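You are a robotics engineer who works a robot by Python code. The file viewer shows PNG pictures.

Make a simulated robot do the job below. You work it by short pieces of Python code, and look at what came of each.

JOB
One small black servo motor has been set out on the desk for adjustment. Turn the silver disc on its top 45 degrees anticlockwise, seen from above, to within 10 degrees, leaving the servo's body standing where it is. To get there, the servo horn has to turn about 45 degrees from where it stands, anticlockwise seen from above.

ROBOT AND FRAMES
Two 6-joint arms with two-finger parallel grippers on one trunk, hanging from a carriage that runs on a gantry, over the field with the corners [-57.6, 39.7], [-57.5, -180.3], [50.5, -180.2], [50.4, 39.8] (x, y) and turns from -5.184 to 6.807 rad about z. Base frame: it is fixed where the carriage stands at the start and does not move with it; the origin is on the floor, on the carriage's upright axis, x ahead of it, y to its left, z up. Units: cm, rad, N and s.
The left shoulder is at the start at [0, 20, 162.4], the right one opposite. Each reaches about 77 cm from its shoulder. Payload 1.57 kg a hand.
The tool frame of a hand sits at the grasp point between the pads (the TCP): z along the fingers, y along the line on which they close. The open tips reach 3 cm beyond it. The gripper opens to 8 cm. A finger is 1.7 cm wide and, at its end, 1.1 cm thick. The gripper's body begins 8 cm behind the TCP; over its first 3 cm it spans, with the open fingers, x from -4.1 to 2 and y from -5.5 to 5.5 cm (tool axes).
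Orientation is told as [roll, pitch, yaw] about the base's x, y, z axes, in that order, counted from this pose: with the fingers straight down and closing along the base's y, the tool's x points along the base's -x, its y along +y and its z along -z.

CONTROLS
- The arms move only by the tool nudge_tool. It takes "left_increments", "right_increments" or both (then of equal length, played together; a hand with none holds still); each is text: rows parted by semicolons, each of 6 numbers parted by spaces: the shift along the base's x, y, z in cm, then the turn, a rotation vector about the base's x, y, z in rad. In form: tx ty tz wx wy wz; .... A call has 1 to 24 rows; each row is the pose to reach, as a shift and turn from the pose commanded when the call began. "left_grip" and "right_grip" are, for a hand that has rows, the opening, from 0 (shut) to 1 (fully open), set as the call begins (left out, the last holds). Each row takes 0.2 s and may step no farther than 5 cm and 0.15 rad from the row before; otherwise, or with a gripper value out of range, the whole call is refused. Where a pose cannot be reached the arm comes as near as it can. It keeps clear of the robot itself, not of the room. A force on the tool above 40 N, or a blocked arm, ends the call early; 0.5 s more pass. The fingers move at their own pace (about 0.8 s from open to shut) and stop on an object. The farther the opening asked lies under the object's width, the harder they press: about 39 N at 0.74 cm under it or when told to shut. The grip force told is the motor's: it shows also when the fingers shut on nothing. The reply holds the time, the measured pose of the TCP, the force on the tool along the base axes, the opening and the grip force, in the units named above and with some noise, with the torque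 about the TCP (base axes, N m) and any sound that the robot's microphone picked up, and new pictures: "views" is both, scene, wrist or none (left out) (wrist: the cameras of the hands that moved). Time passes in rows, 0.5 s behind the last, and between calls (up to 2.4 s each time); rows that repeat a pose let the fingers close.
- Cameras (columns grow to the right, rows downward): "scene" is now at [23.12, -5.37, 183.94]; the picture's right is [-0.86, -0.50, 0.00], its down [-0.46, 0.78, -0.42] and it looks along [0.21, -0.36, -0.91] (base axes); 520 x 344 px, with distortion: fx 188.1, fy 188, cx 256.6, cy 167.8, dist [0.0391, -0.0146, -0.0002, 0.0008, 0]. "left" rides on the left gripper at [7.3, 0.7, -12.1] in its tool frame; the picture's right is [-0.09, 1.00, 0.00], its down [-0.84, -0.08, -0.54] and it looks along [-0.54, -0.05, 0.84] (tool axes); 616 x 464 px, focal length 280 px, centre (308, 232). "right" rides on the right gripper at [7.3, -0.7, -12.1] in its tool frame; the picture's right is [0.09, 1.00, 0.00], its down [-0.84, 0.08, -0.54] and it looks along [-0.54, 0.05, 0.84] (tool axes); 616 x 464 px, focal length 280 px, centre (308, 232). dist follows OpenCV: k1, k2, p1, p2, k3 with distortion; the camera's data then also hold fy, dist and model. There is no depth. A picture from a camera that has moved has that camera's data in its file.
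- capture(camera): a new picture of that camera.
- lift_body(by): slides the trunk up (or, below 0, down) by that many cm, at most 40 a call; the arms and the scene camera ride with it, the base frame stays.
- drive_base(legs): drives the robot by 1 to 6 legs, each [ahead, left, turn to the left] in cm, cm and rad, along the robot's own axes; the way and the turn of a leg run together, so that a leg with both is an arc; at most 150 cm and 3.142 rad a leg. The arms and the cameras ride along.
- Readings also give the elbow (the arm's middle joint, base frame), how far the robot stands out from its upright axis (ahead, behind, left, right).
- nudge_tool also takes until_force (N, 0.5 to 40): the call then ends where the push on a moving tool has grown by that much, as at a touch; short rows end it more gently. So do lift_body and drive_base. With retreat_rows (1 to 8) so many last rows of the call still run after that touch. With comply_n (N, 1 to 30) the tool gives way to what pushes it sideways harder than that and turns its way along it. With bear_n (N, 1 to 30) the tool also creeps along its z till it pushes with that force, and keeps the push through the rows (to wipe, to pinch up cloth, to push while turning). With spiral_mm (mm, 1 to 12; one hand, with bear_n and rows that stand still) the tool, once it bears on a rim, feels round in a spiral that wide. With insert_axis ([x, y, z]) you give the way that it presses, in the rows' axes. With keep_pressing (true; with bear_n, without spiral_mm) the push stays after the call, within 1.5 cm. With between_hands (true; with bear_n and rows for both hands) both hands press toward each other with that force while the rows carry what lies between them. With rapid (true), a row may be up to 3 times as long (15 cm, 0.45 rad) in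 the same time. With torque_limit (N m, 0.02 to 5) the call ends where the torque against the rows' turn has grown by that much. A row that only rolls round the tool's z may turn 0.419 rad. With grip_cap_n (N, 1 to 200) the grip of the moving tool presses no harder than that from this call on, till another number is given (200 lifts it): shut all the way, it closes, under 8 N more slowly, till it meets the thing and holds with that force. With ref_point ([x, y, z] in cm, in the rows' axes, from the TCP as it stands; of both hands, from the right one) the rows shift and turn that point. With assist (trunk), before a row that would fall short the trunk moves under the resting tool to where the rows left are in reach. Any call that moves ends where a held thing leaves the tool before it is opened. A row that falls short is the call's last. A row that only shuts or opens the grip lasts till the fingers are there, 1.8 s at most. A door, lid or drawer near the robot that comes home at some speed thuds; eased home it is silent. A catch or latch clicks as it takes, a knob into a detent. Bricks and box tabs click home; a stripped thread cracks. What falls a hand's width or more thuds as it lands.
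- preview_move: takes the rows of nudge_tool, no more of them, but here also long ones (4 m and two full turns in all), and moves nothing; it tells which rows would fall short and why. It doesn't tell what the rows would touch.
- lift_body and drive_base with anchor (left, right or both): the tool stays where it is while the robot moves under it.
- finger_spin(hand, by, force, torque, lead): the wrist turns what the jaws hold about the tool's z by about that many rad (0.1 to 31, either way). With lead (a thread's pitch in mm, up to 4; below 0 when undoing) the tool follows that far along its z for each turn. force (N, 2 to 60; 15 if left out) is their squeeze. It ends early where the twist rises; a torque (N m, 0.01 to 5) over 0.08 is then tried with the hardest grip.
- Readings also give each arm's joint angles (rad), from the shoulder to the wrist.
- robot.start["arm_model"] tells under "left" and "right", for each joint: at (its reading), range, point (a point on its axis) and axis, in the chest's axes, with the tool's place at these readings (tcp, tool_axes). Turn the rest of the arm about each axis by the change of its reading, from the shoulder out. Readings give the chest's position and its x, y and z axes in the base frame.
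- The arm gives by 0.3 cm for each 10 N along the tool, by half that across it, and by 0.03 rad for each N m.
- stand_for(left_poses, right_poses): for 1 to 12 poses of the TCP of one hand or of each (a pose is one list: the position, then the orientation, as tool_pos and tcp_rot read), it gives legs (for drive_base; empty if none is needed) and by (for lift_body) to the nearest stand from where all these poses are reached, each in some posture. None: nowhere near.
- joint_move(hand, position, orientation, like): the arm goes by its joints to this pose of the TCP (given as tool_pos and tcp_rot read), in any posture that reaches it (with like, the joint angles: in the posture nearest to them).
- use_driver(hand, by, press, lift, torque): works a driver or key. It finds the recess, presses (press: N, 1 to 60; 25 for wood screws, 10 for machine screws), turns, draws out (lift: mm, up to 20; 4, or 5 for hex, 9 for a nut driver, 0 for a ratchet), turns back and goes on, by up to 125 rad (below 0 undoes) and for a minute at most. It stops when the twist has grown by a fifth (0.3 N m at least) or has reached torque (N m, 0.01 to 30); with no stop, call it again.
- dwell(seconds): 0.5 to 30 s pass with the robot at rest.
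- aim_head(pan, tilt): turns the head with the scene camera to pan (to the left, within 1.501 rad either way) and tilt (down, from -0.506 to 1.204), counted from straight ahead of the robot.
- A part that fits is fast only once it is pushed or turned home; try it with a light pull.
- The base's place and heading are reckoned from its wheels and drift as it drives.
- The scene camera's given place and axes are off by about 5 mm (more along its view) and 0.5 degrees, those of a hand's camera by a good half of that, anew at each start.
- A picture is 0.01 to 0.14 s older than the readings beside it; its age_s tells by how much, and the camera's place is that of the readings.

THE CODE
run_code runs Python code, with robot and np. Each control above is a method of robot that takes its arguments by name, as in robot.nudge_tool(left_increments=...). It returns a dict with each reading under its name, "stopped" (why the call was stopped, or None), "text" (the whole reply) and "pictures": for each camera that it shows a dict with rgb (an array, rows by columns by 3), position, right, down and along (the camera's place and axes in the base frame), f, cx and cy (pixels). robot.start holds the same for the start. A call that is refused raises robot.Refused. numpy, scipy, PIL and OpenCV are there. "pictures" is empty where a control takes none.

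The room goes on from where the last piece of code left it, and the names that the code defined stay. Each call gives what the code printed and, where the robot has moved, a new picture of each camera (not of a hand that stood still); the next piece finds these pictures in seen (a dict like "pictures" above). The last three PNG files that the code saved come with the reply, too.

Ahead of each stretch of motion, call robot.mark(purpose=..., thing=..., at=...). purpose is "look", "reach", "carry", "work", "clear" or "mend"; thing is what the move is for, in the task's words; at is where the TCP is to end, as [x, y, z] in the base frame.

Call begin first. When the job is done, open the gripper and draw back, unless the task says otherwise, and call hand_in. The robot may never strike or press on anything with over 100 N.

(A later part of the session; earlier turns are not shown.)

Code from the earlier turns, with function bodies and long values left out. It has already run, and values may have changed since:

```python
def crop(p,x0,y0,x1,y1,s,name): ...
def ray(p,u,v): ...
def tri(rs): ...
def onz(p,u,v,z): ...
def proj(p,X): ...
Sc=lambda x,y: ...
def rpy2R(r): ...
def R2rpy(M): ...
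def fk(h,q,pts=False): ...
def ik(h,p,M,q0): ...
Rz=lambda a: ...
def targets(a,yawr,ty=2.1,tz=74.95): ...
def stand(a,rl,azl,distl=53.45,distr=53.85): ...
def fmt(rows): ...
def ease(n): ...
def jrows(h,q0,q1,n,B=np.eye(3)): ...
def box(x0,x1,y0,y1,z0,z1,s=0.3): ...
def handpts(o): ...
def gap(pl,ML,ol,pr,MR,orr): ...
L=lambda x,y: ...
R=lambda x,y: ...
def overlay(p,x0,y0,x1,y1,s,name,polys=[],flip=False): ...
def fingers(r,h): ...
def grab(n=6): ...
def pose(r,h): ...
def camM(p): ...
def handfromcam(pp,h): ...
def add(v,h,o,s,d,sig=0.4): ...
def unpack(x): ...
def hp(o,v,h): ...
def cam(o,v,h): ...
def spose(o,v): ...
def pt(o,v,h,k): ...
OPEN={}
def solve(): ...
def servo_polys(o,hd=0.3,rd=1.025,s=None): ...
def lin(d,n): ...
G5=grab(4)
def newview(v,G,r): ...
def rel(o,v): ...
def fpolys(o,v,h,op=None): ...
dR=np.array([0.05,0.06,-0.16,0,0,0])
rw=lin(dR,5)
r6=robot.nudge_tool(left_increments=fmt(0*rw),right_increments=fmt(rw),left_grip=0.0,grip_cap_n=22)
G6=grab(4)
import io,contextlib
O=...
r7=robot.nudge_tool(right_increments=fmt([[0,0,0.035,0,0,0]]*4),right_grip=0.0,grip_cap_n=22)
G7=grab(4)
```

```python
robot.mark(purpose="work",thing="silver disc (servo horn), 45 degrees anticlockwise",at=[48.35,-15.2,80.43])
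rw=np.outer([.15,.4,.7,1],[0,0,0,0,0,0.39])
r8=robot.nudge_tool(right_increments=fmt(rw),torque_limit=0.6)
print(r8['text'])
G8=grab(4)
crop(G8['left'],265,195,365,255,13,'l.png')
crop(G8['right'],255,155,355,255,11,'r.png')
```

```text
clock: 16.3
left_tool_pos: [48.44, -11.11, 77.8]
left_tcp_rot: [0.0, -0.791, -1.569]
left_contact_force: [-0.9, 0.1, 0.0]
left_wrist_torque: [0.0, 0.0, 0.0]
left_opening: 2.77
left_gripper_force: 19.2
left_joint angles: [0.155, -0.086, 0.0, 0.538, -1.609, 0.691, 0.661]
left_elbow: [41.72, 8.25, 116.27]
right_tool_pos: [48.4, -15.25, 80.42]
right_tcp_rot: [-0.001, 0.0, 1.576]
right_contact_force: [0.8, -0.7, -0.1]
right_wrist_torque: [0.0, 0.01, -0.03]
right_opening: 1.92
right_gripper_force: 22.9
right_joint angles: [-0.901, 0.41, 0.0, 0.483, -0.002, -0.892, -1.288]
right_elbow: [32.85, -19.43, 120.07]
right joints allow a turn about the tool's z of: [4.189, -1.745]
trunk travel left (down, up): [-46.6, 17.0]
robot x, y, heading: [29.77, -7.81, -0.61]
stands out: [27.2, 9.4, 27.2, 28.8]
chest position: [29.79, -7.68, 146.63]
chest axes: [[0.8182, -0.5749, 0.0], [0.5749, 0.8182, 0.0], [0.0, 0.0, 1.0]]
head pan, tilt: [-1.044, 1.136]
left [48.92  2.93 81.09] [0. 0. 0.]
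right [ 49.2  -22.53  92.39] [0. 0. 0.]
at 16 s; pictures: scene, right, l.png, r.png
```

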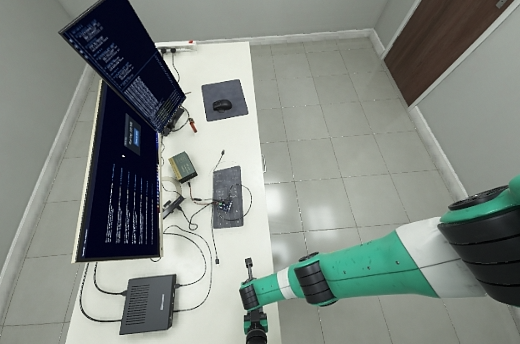

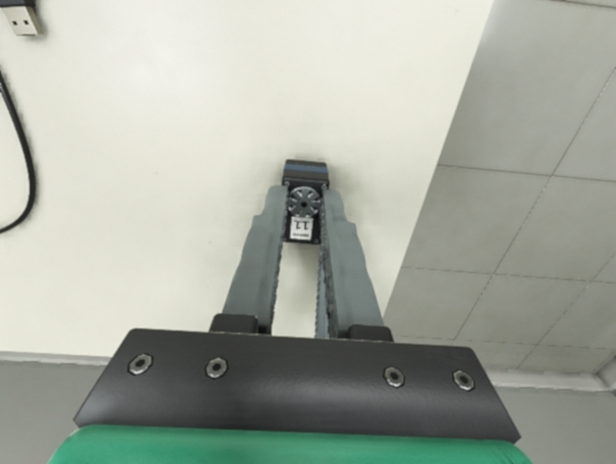

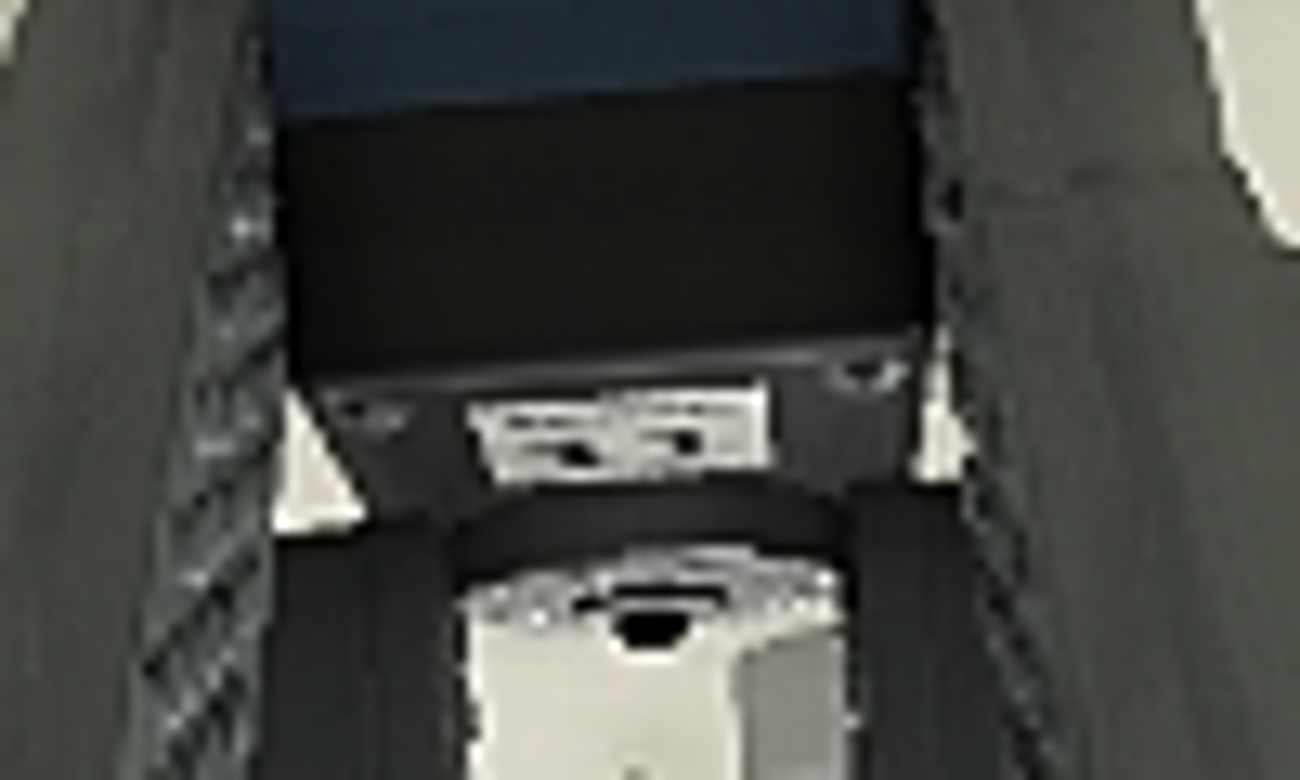

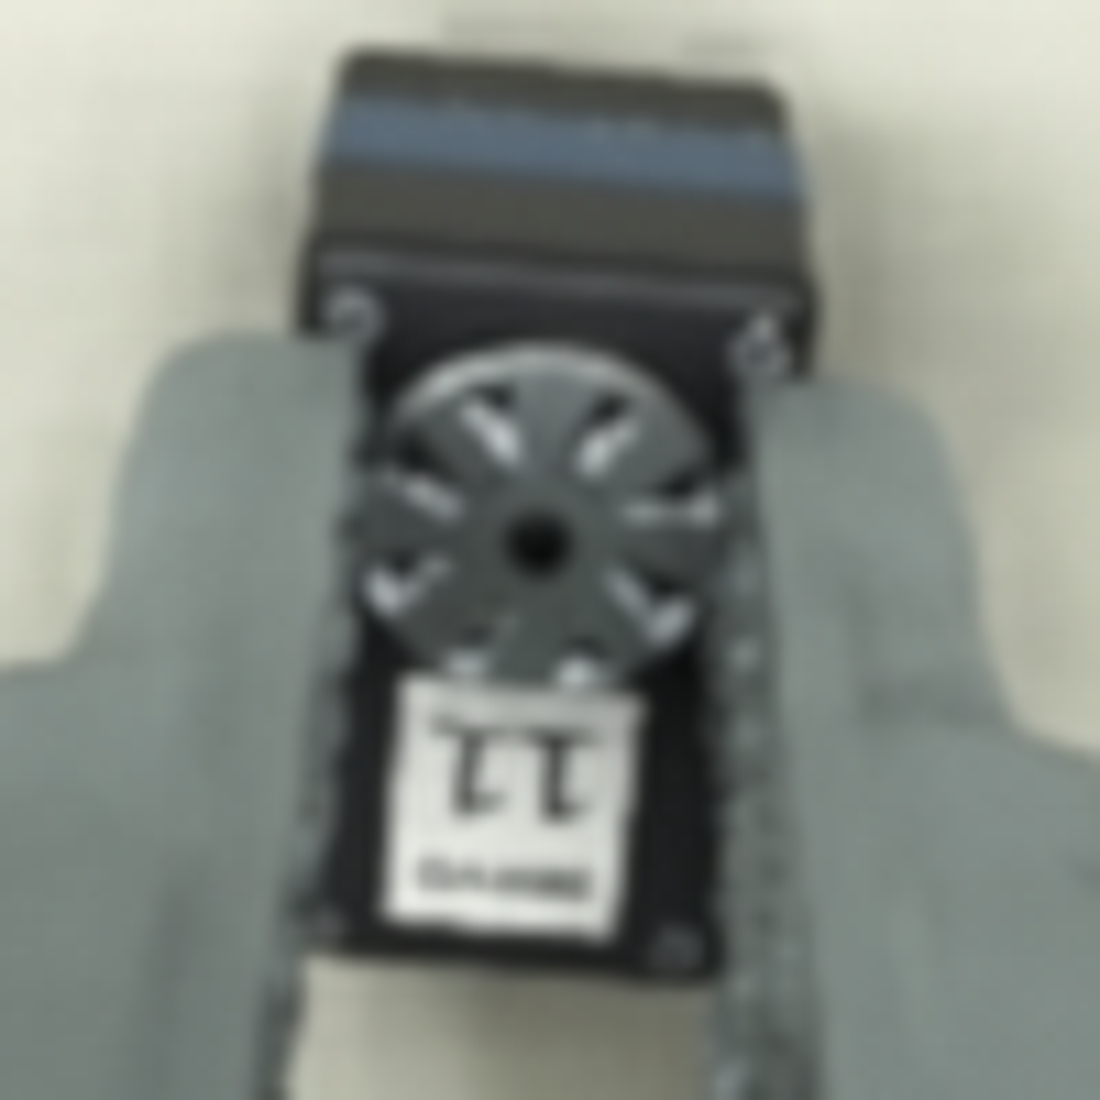

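```python
rw=np.outer([.25,.55,.85,1],[0,0,0,0,0,0.395])
r9=robot.nudge_tool(right_increments=fmt(rw),torque_limit=0.6)
print(r9['text'])
G9=grab(4)
crop(G9['left'],265,195,365,255,13,'l.png')
crop(G9['right'],255,155,355,255,11,'r.png')
print('turned',np.degrees(r9['right_tcp_rot'][2]-r7['right_tcp_rot'][2]))
```

```text
clock: 17.8
left_tool_pos: [48.41, -11.11, 77.8]
left_tcp_rot: [0.0, -0.791, -1.571]
left_contact_force: [-2.6, 0.0, -0.2]
left_wrist_torque: [-0.01, 0.02, -0.06]
left_opening: 2.77
left_gripper_force: 18.9
left_joint angles: [0.155, -0.086, 0.0, 0.538, -1.609, 0.691, 0.661]
left_elbow: [41.72, 8.25, 116.27]
right_tool_pos: [48.37, -15.25, 80.42]
right_tcp_rot: [-0.003, 0.0, 1.967]
right_contact_force: [1.3, -0.7, -0.4]
right_wrist_torque: [-0.02, 0.04, -0.01]
right_opening: 1.92
right_gripper_force: 23.3
right_joint angles: [-0.901, 0.407, 0.0, 0.492, 0.0, -0.895, -1.681]
right_elbow: [32.59, -20.18, 120.06]
right joints allow a turn about the tool's z of: [4.538, -1.222]
trunk travel left (down, up): [-46.6, 17.0]
robot x, y, heading: [29.77, -7.81, -0.61]
stands out: [28.6, 9.4, 27.2, 28.8]
chest position: [29.79, -7.68, 146.63]
chest axes: [[0.8182, -0.5749, 0.0], [0.5749, 0.8182, 0.0], [0.0, 0.0, 1.0]]
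head pan, tilt: [-1.044, 1.136]
left [48.88  2.88 81.09] [0. 0. 0.]
right [ 51.92 -21.66  92.51] [0. 0. 0.]
turned 44.86259535874347
at 18 s; pictures: scene, right, l.png, r.png
```

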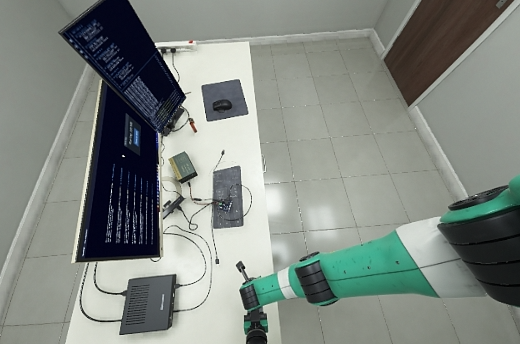

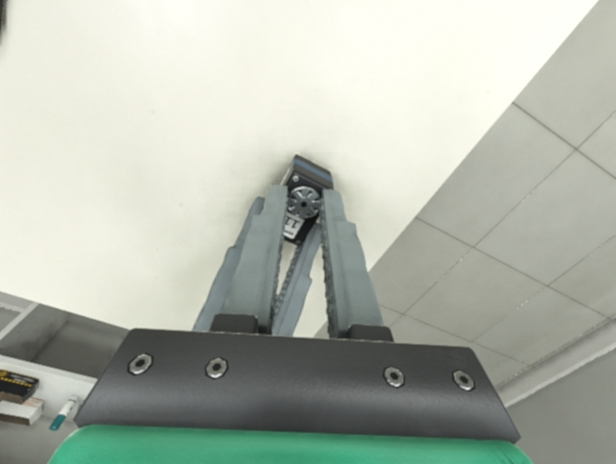

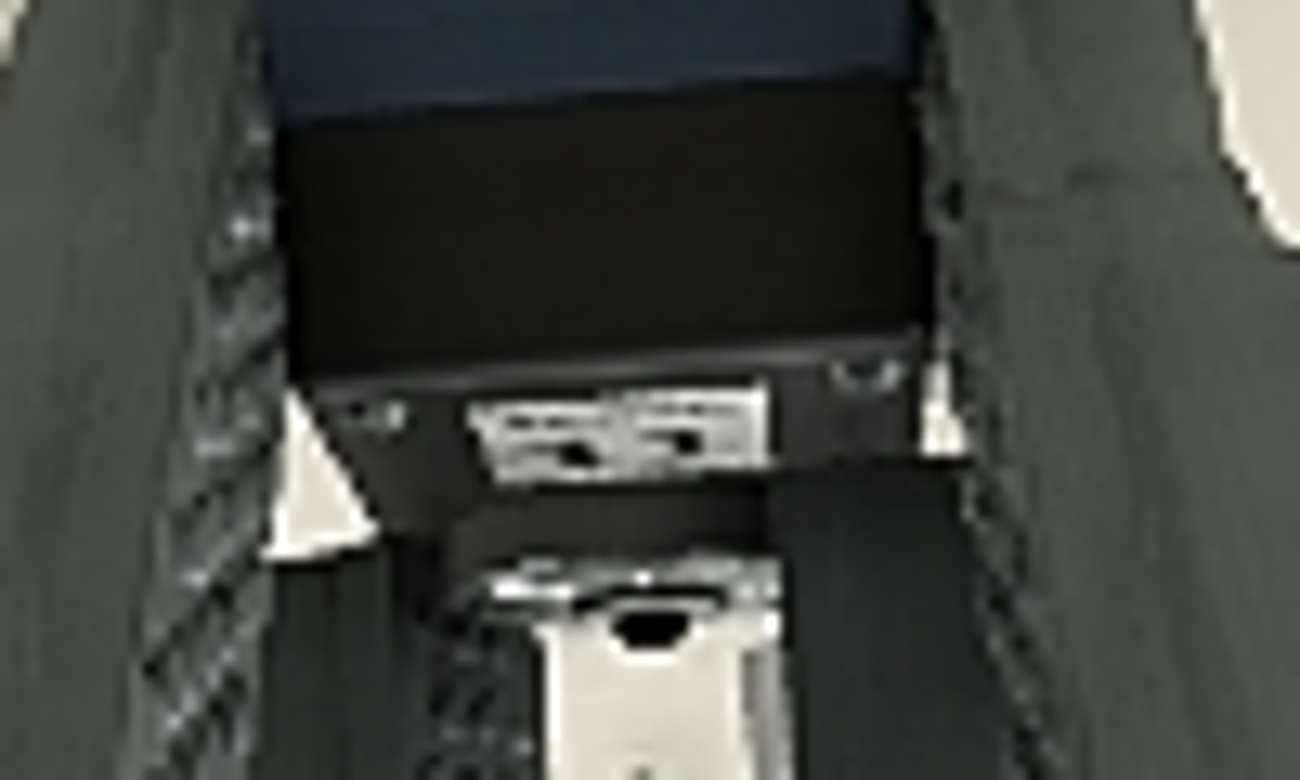

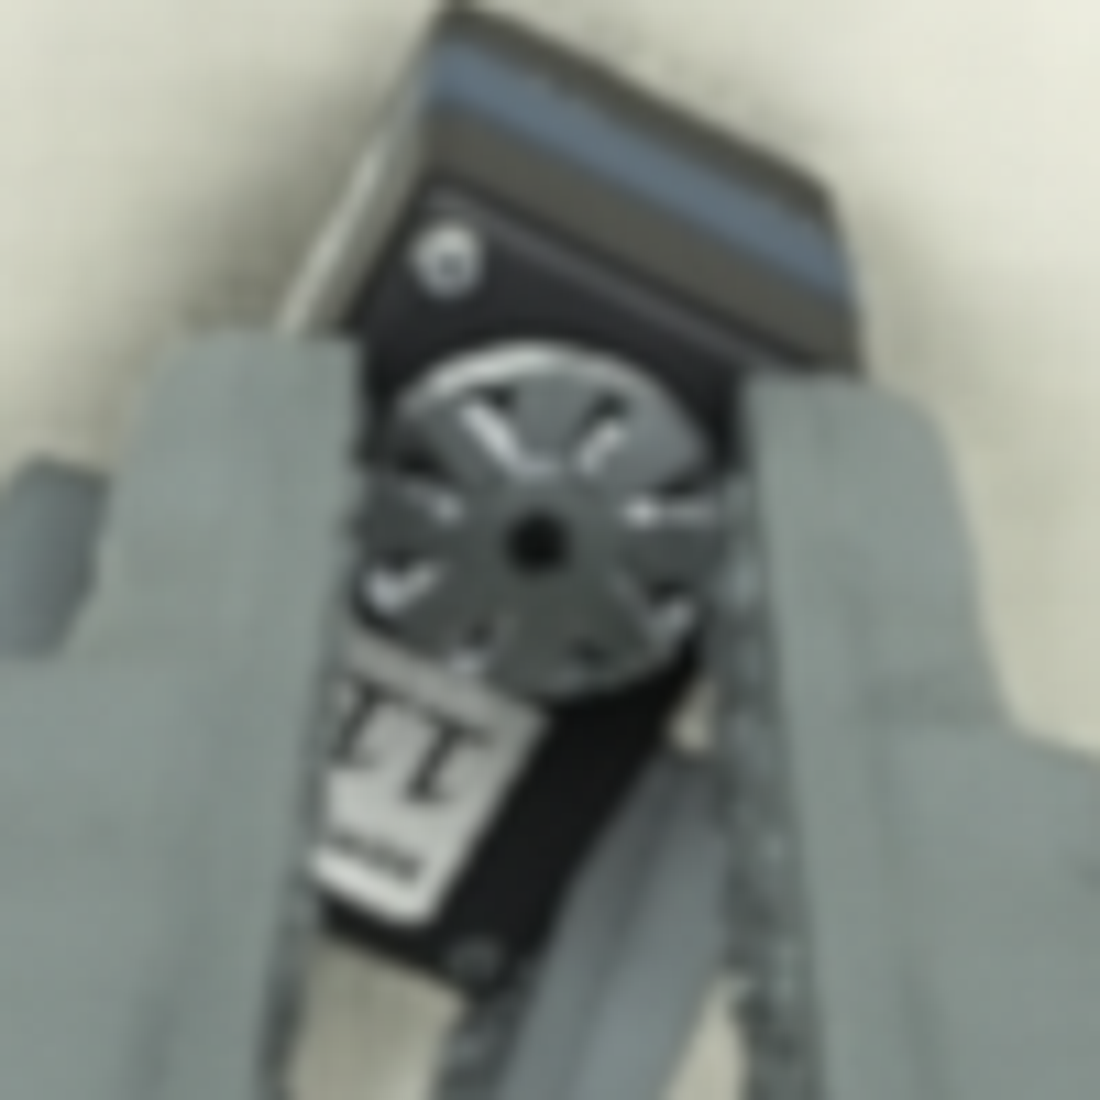

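```python
robot.mark(purpose="clear",thing="silver disc and servo's body",at=[48.37,-15.25,95.4])
r10=robot.nudge_tool(right_increments="0 0 0 0 0 0",right_grip=0.43,views="wrist")
print(r10['stopped'],r10['right_opening'],r10['right_contact_force'],r10['left_contact_force'])
G10=grab(3)
r11=robot.nudge_tool(left_increments="0 0 0 0 0 0",left_grip=0.7)
print(r11['stopped'],r11['left_opening'],r11['right_opening'],r11['left_contact_force'])
G11=grab(3)
if r11['left_opening']>4 and r11['right_opening']>3:
    r12=robot.lift_body(by=15);print(r12['text'])
    G12=grab(4)
    crop(G12['left'],262,0,332,70,14,'s.png')
crop(G11['left'],265,195,365,255,13,'l.png')
crop(G11['right'],255,155,355,255,11,'r.png')
```

```text
None 3.41 [-0.5, 0.3, 0.2] [-0.2, -0.2, -0.1]
left [49.08  2.81 81.16] [0. 0. 0.]
right [ 51.91 -21.66  92.51] [0. 0. 0.]
None 5.57 3.41 [-0.1, 0.5, -0.8]
left [48.91  3.   81.09] [0. 0. 0.]
right [ 51.93 -21.66  92.51] [0. 0. 0.]
clock: 21.8
left_tool_pos: [48.53, -11.01, 92.68]
left_tcp_rot: [0.001, -0.791, -1.567]
left_contact_force: [-0.3, 0.4, 0.7]
left_wrist_torque: [0.02, -0.01, -0.02]
left_opening: 5.57
left_gripper_force: 0.1
left_joint angles: [0.157, -0.086, 0.0, 0.538, -1.607, 0.691, 0.661]
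left_elbow: [41.72, 8.24, 131.13]
right_tool_pos: [48.38, -15.27, 95.34]
right_tcp_rot: [-0.003, 0.0, 1.967]
right_contact_force: [0.5, -0.2, -0.1]
right_wrist_torque: [-0.01, 0.05, -0.02]
right_opening: 3.41
right_gripper_force: 0.0
right_joint angles: [-0.901, 0.4, 0.0, 0.504, -0.002, -0.901, -1.679]
right_elbow: [32.67, -19.91, 135.02]
trunk travel left (down, up): [-61.6, 2.0]
robot x, y, heading: [29.77, -7.81, -0.61]
stands out: [28.5, 9.4, 27.2, 28.8]
chest position: [29.77, -7.89, 161.52]
chest axes: [[0.8182, -0.5749, 0.0001], [0.5749, 0.8182, 0.0], [-0.0001, 0.0, 1.0]]
head pan, tilt: [-1.044, 1.136]
left [49.12  2.82 96.15] [0. 0. 0.]
right [ 51.78 -21.74 107.37] [0. 0. 0.]
at 22 s; pictures: scene, right, left, s.png, l.png, r.png
```

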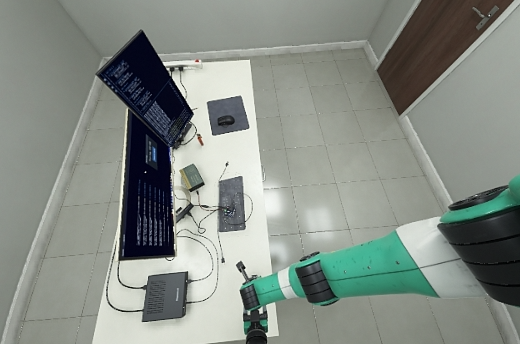

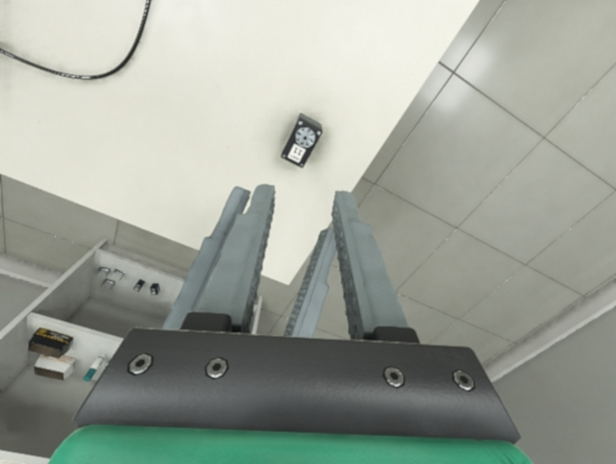

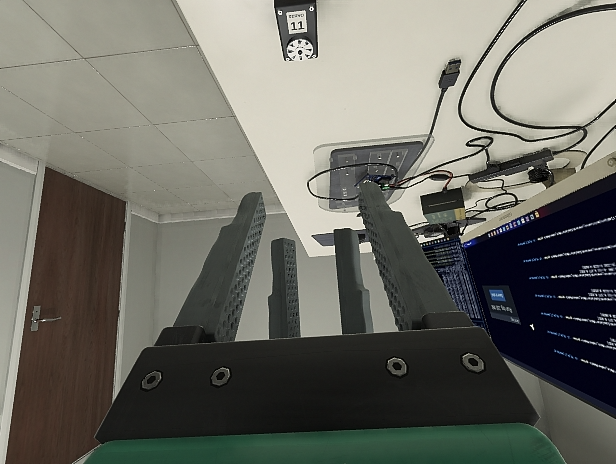

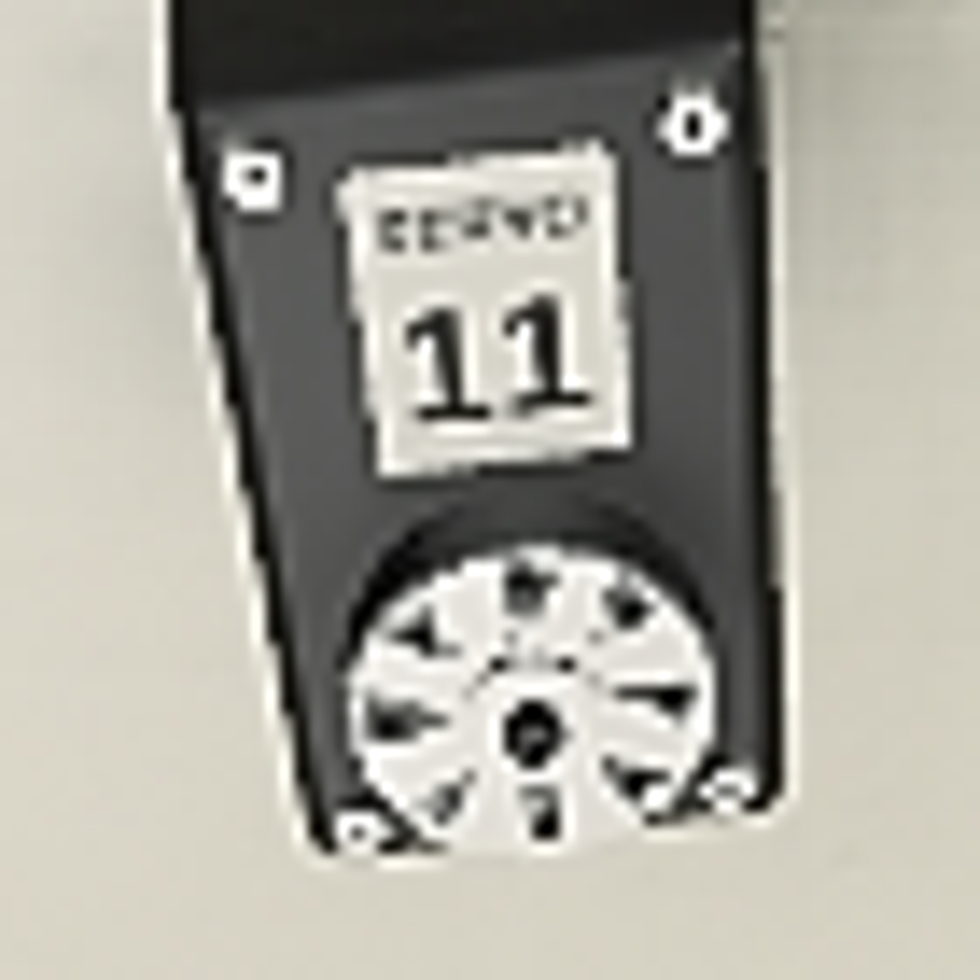

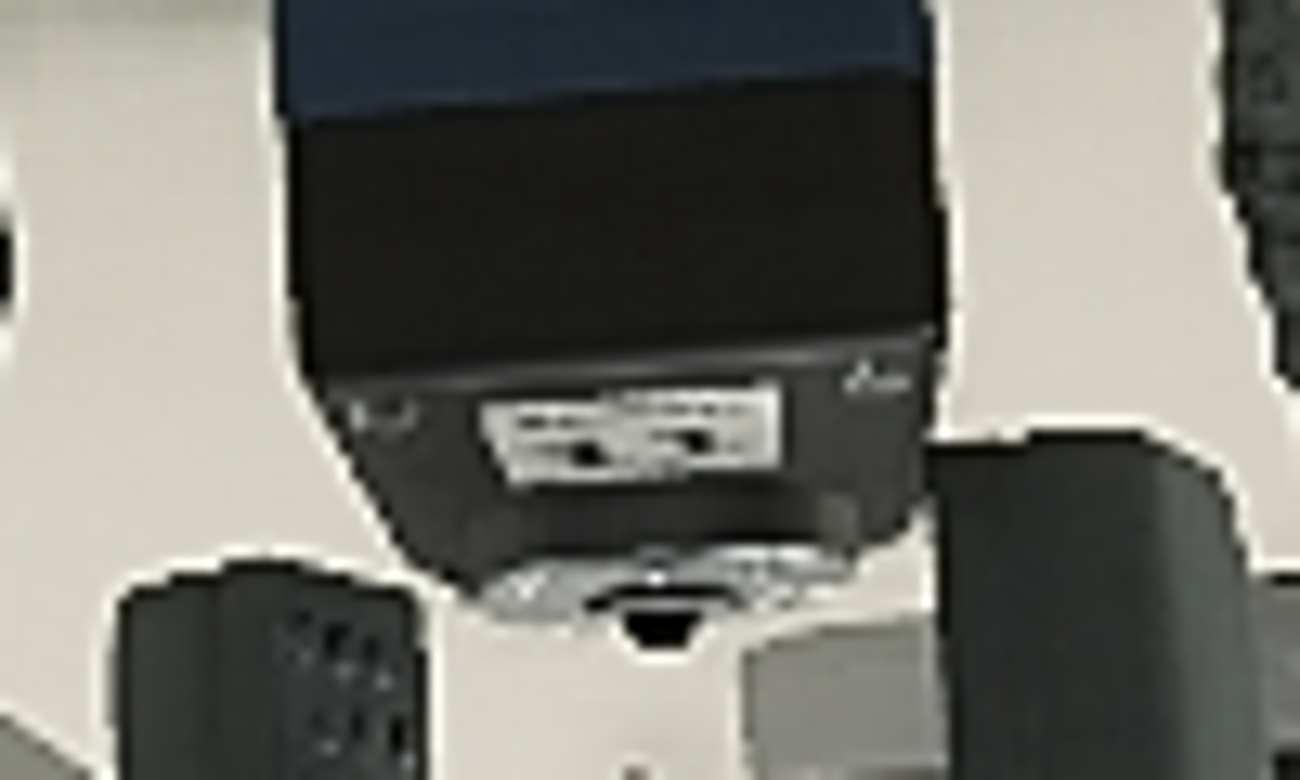

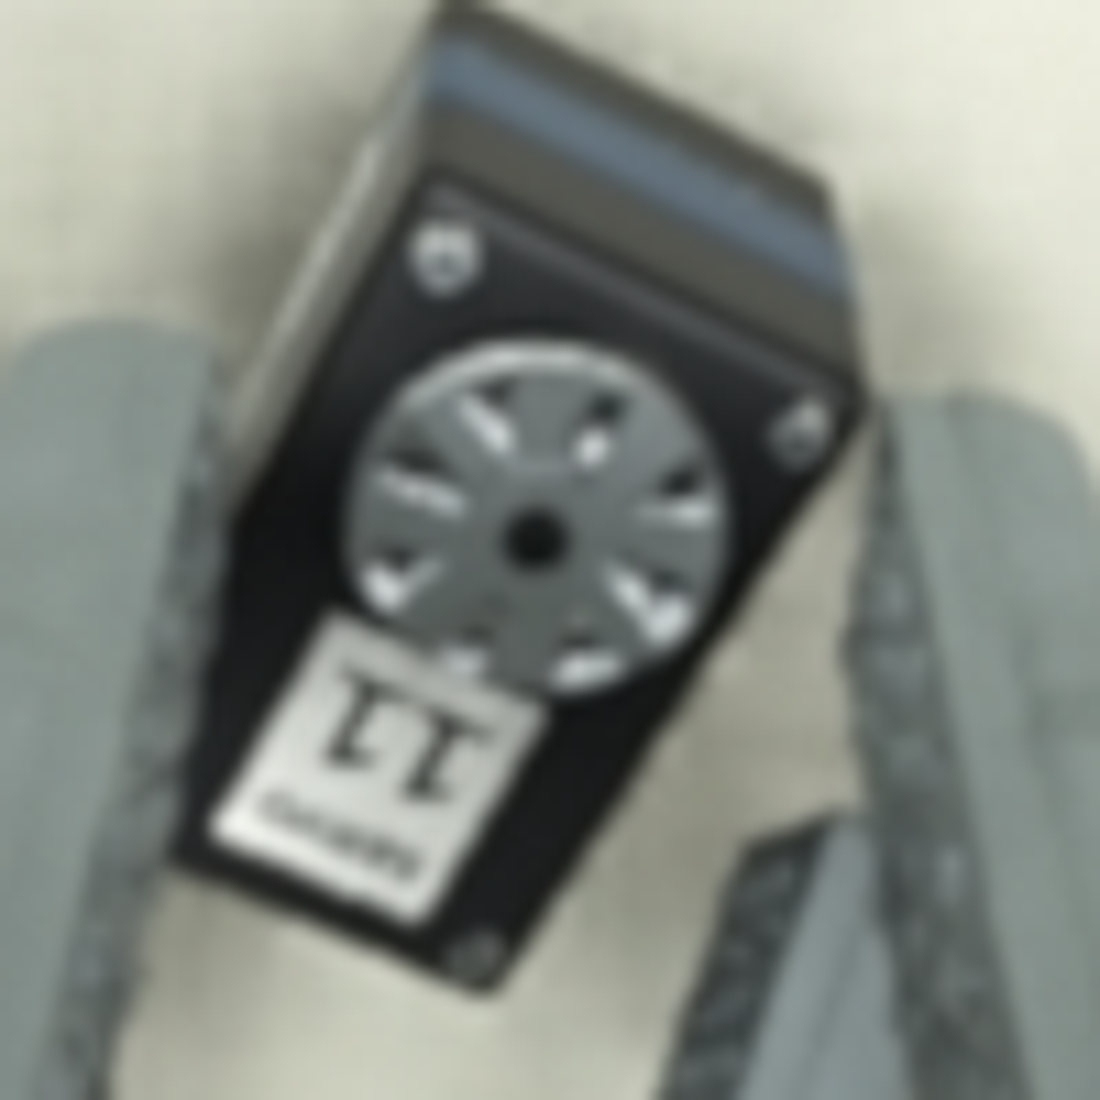

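```python
newview(12,G12,r12)
c=cam(O,12,'left');z=O['zt'][0]
W=lambda x,y,dz:onz(c,262+x/14,y/14,z+dz)
s={k:W(*v,.03) for k,v in dict(mp=(254,178),pp=(692,124),mm=(358,832),pm=(730,793)).items()}
d=s['mp']+s['pp']-s['mm']-s['pm'];cc=W(533,733,.558)
print('disc centre',cc,'was',O['s1'],'heading',np.degrees(np.arctan2(d[1],d[0]))-90)
def phase(pts):
    pts=np.array(pts);v=pts-pts.mean(0);return np.degrees(np.angle(np.exp(8j*np.arctan2(v[:,1],v[:,0])).mean()))/8
print('holes now',phase([W(x,y,.34) for x,y in [(523,585),(628,608),(675,698),(640,783),(545,825),(440,808),(388,720),(420,632)]]))
c2=cam(O,2,'left')
print('holes before',phase([onz(c2,250+x/14,y/14,z+.34) for x,y in [(523,573),(627,598),(678,673),(645,757),(560,797),(465,772),(400,703),(442,615)]]))
```

```text
disc centre [ 48.47  -15.242  77.857] was [ 48.391 -15.254  -0.001] heading -0.02655117058758094
holes now -0.8135610686622312
holes before -0.6897067196547555
at 22 s; pictures: none, as the robot has not moved
```

Request:
hand_in()

```text
Handed in.
```

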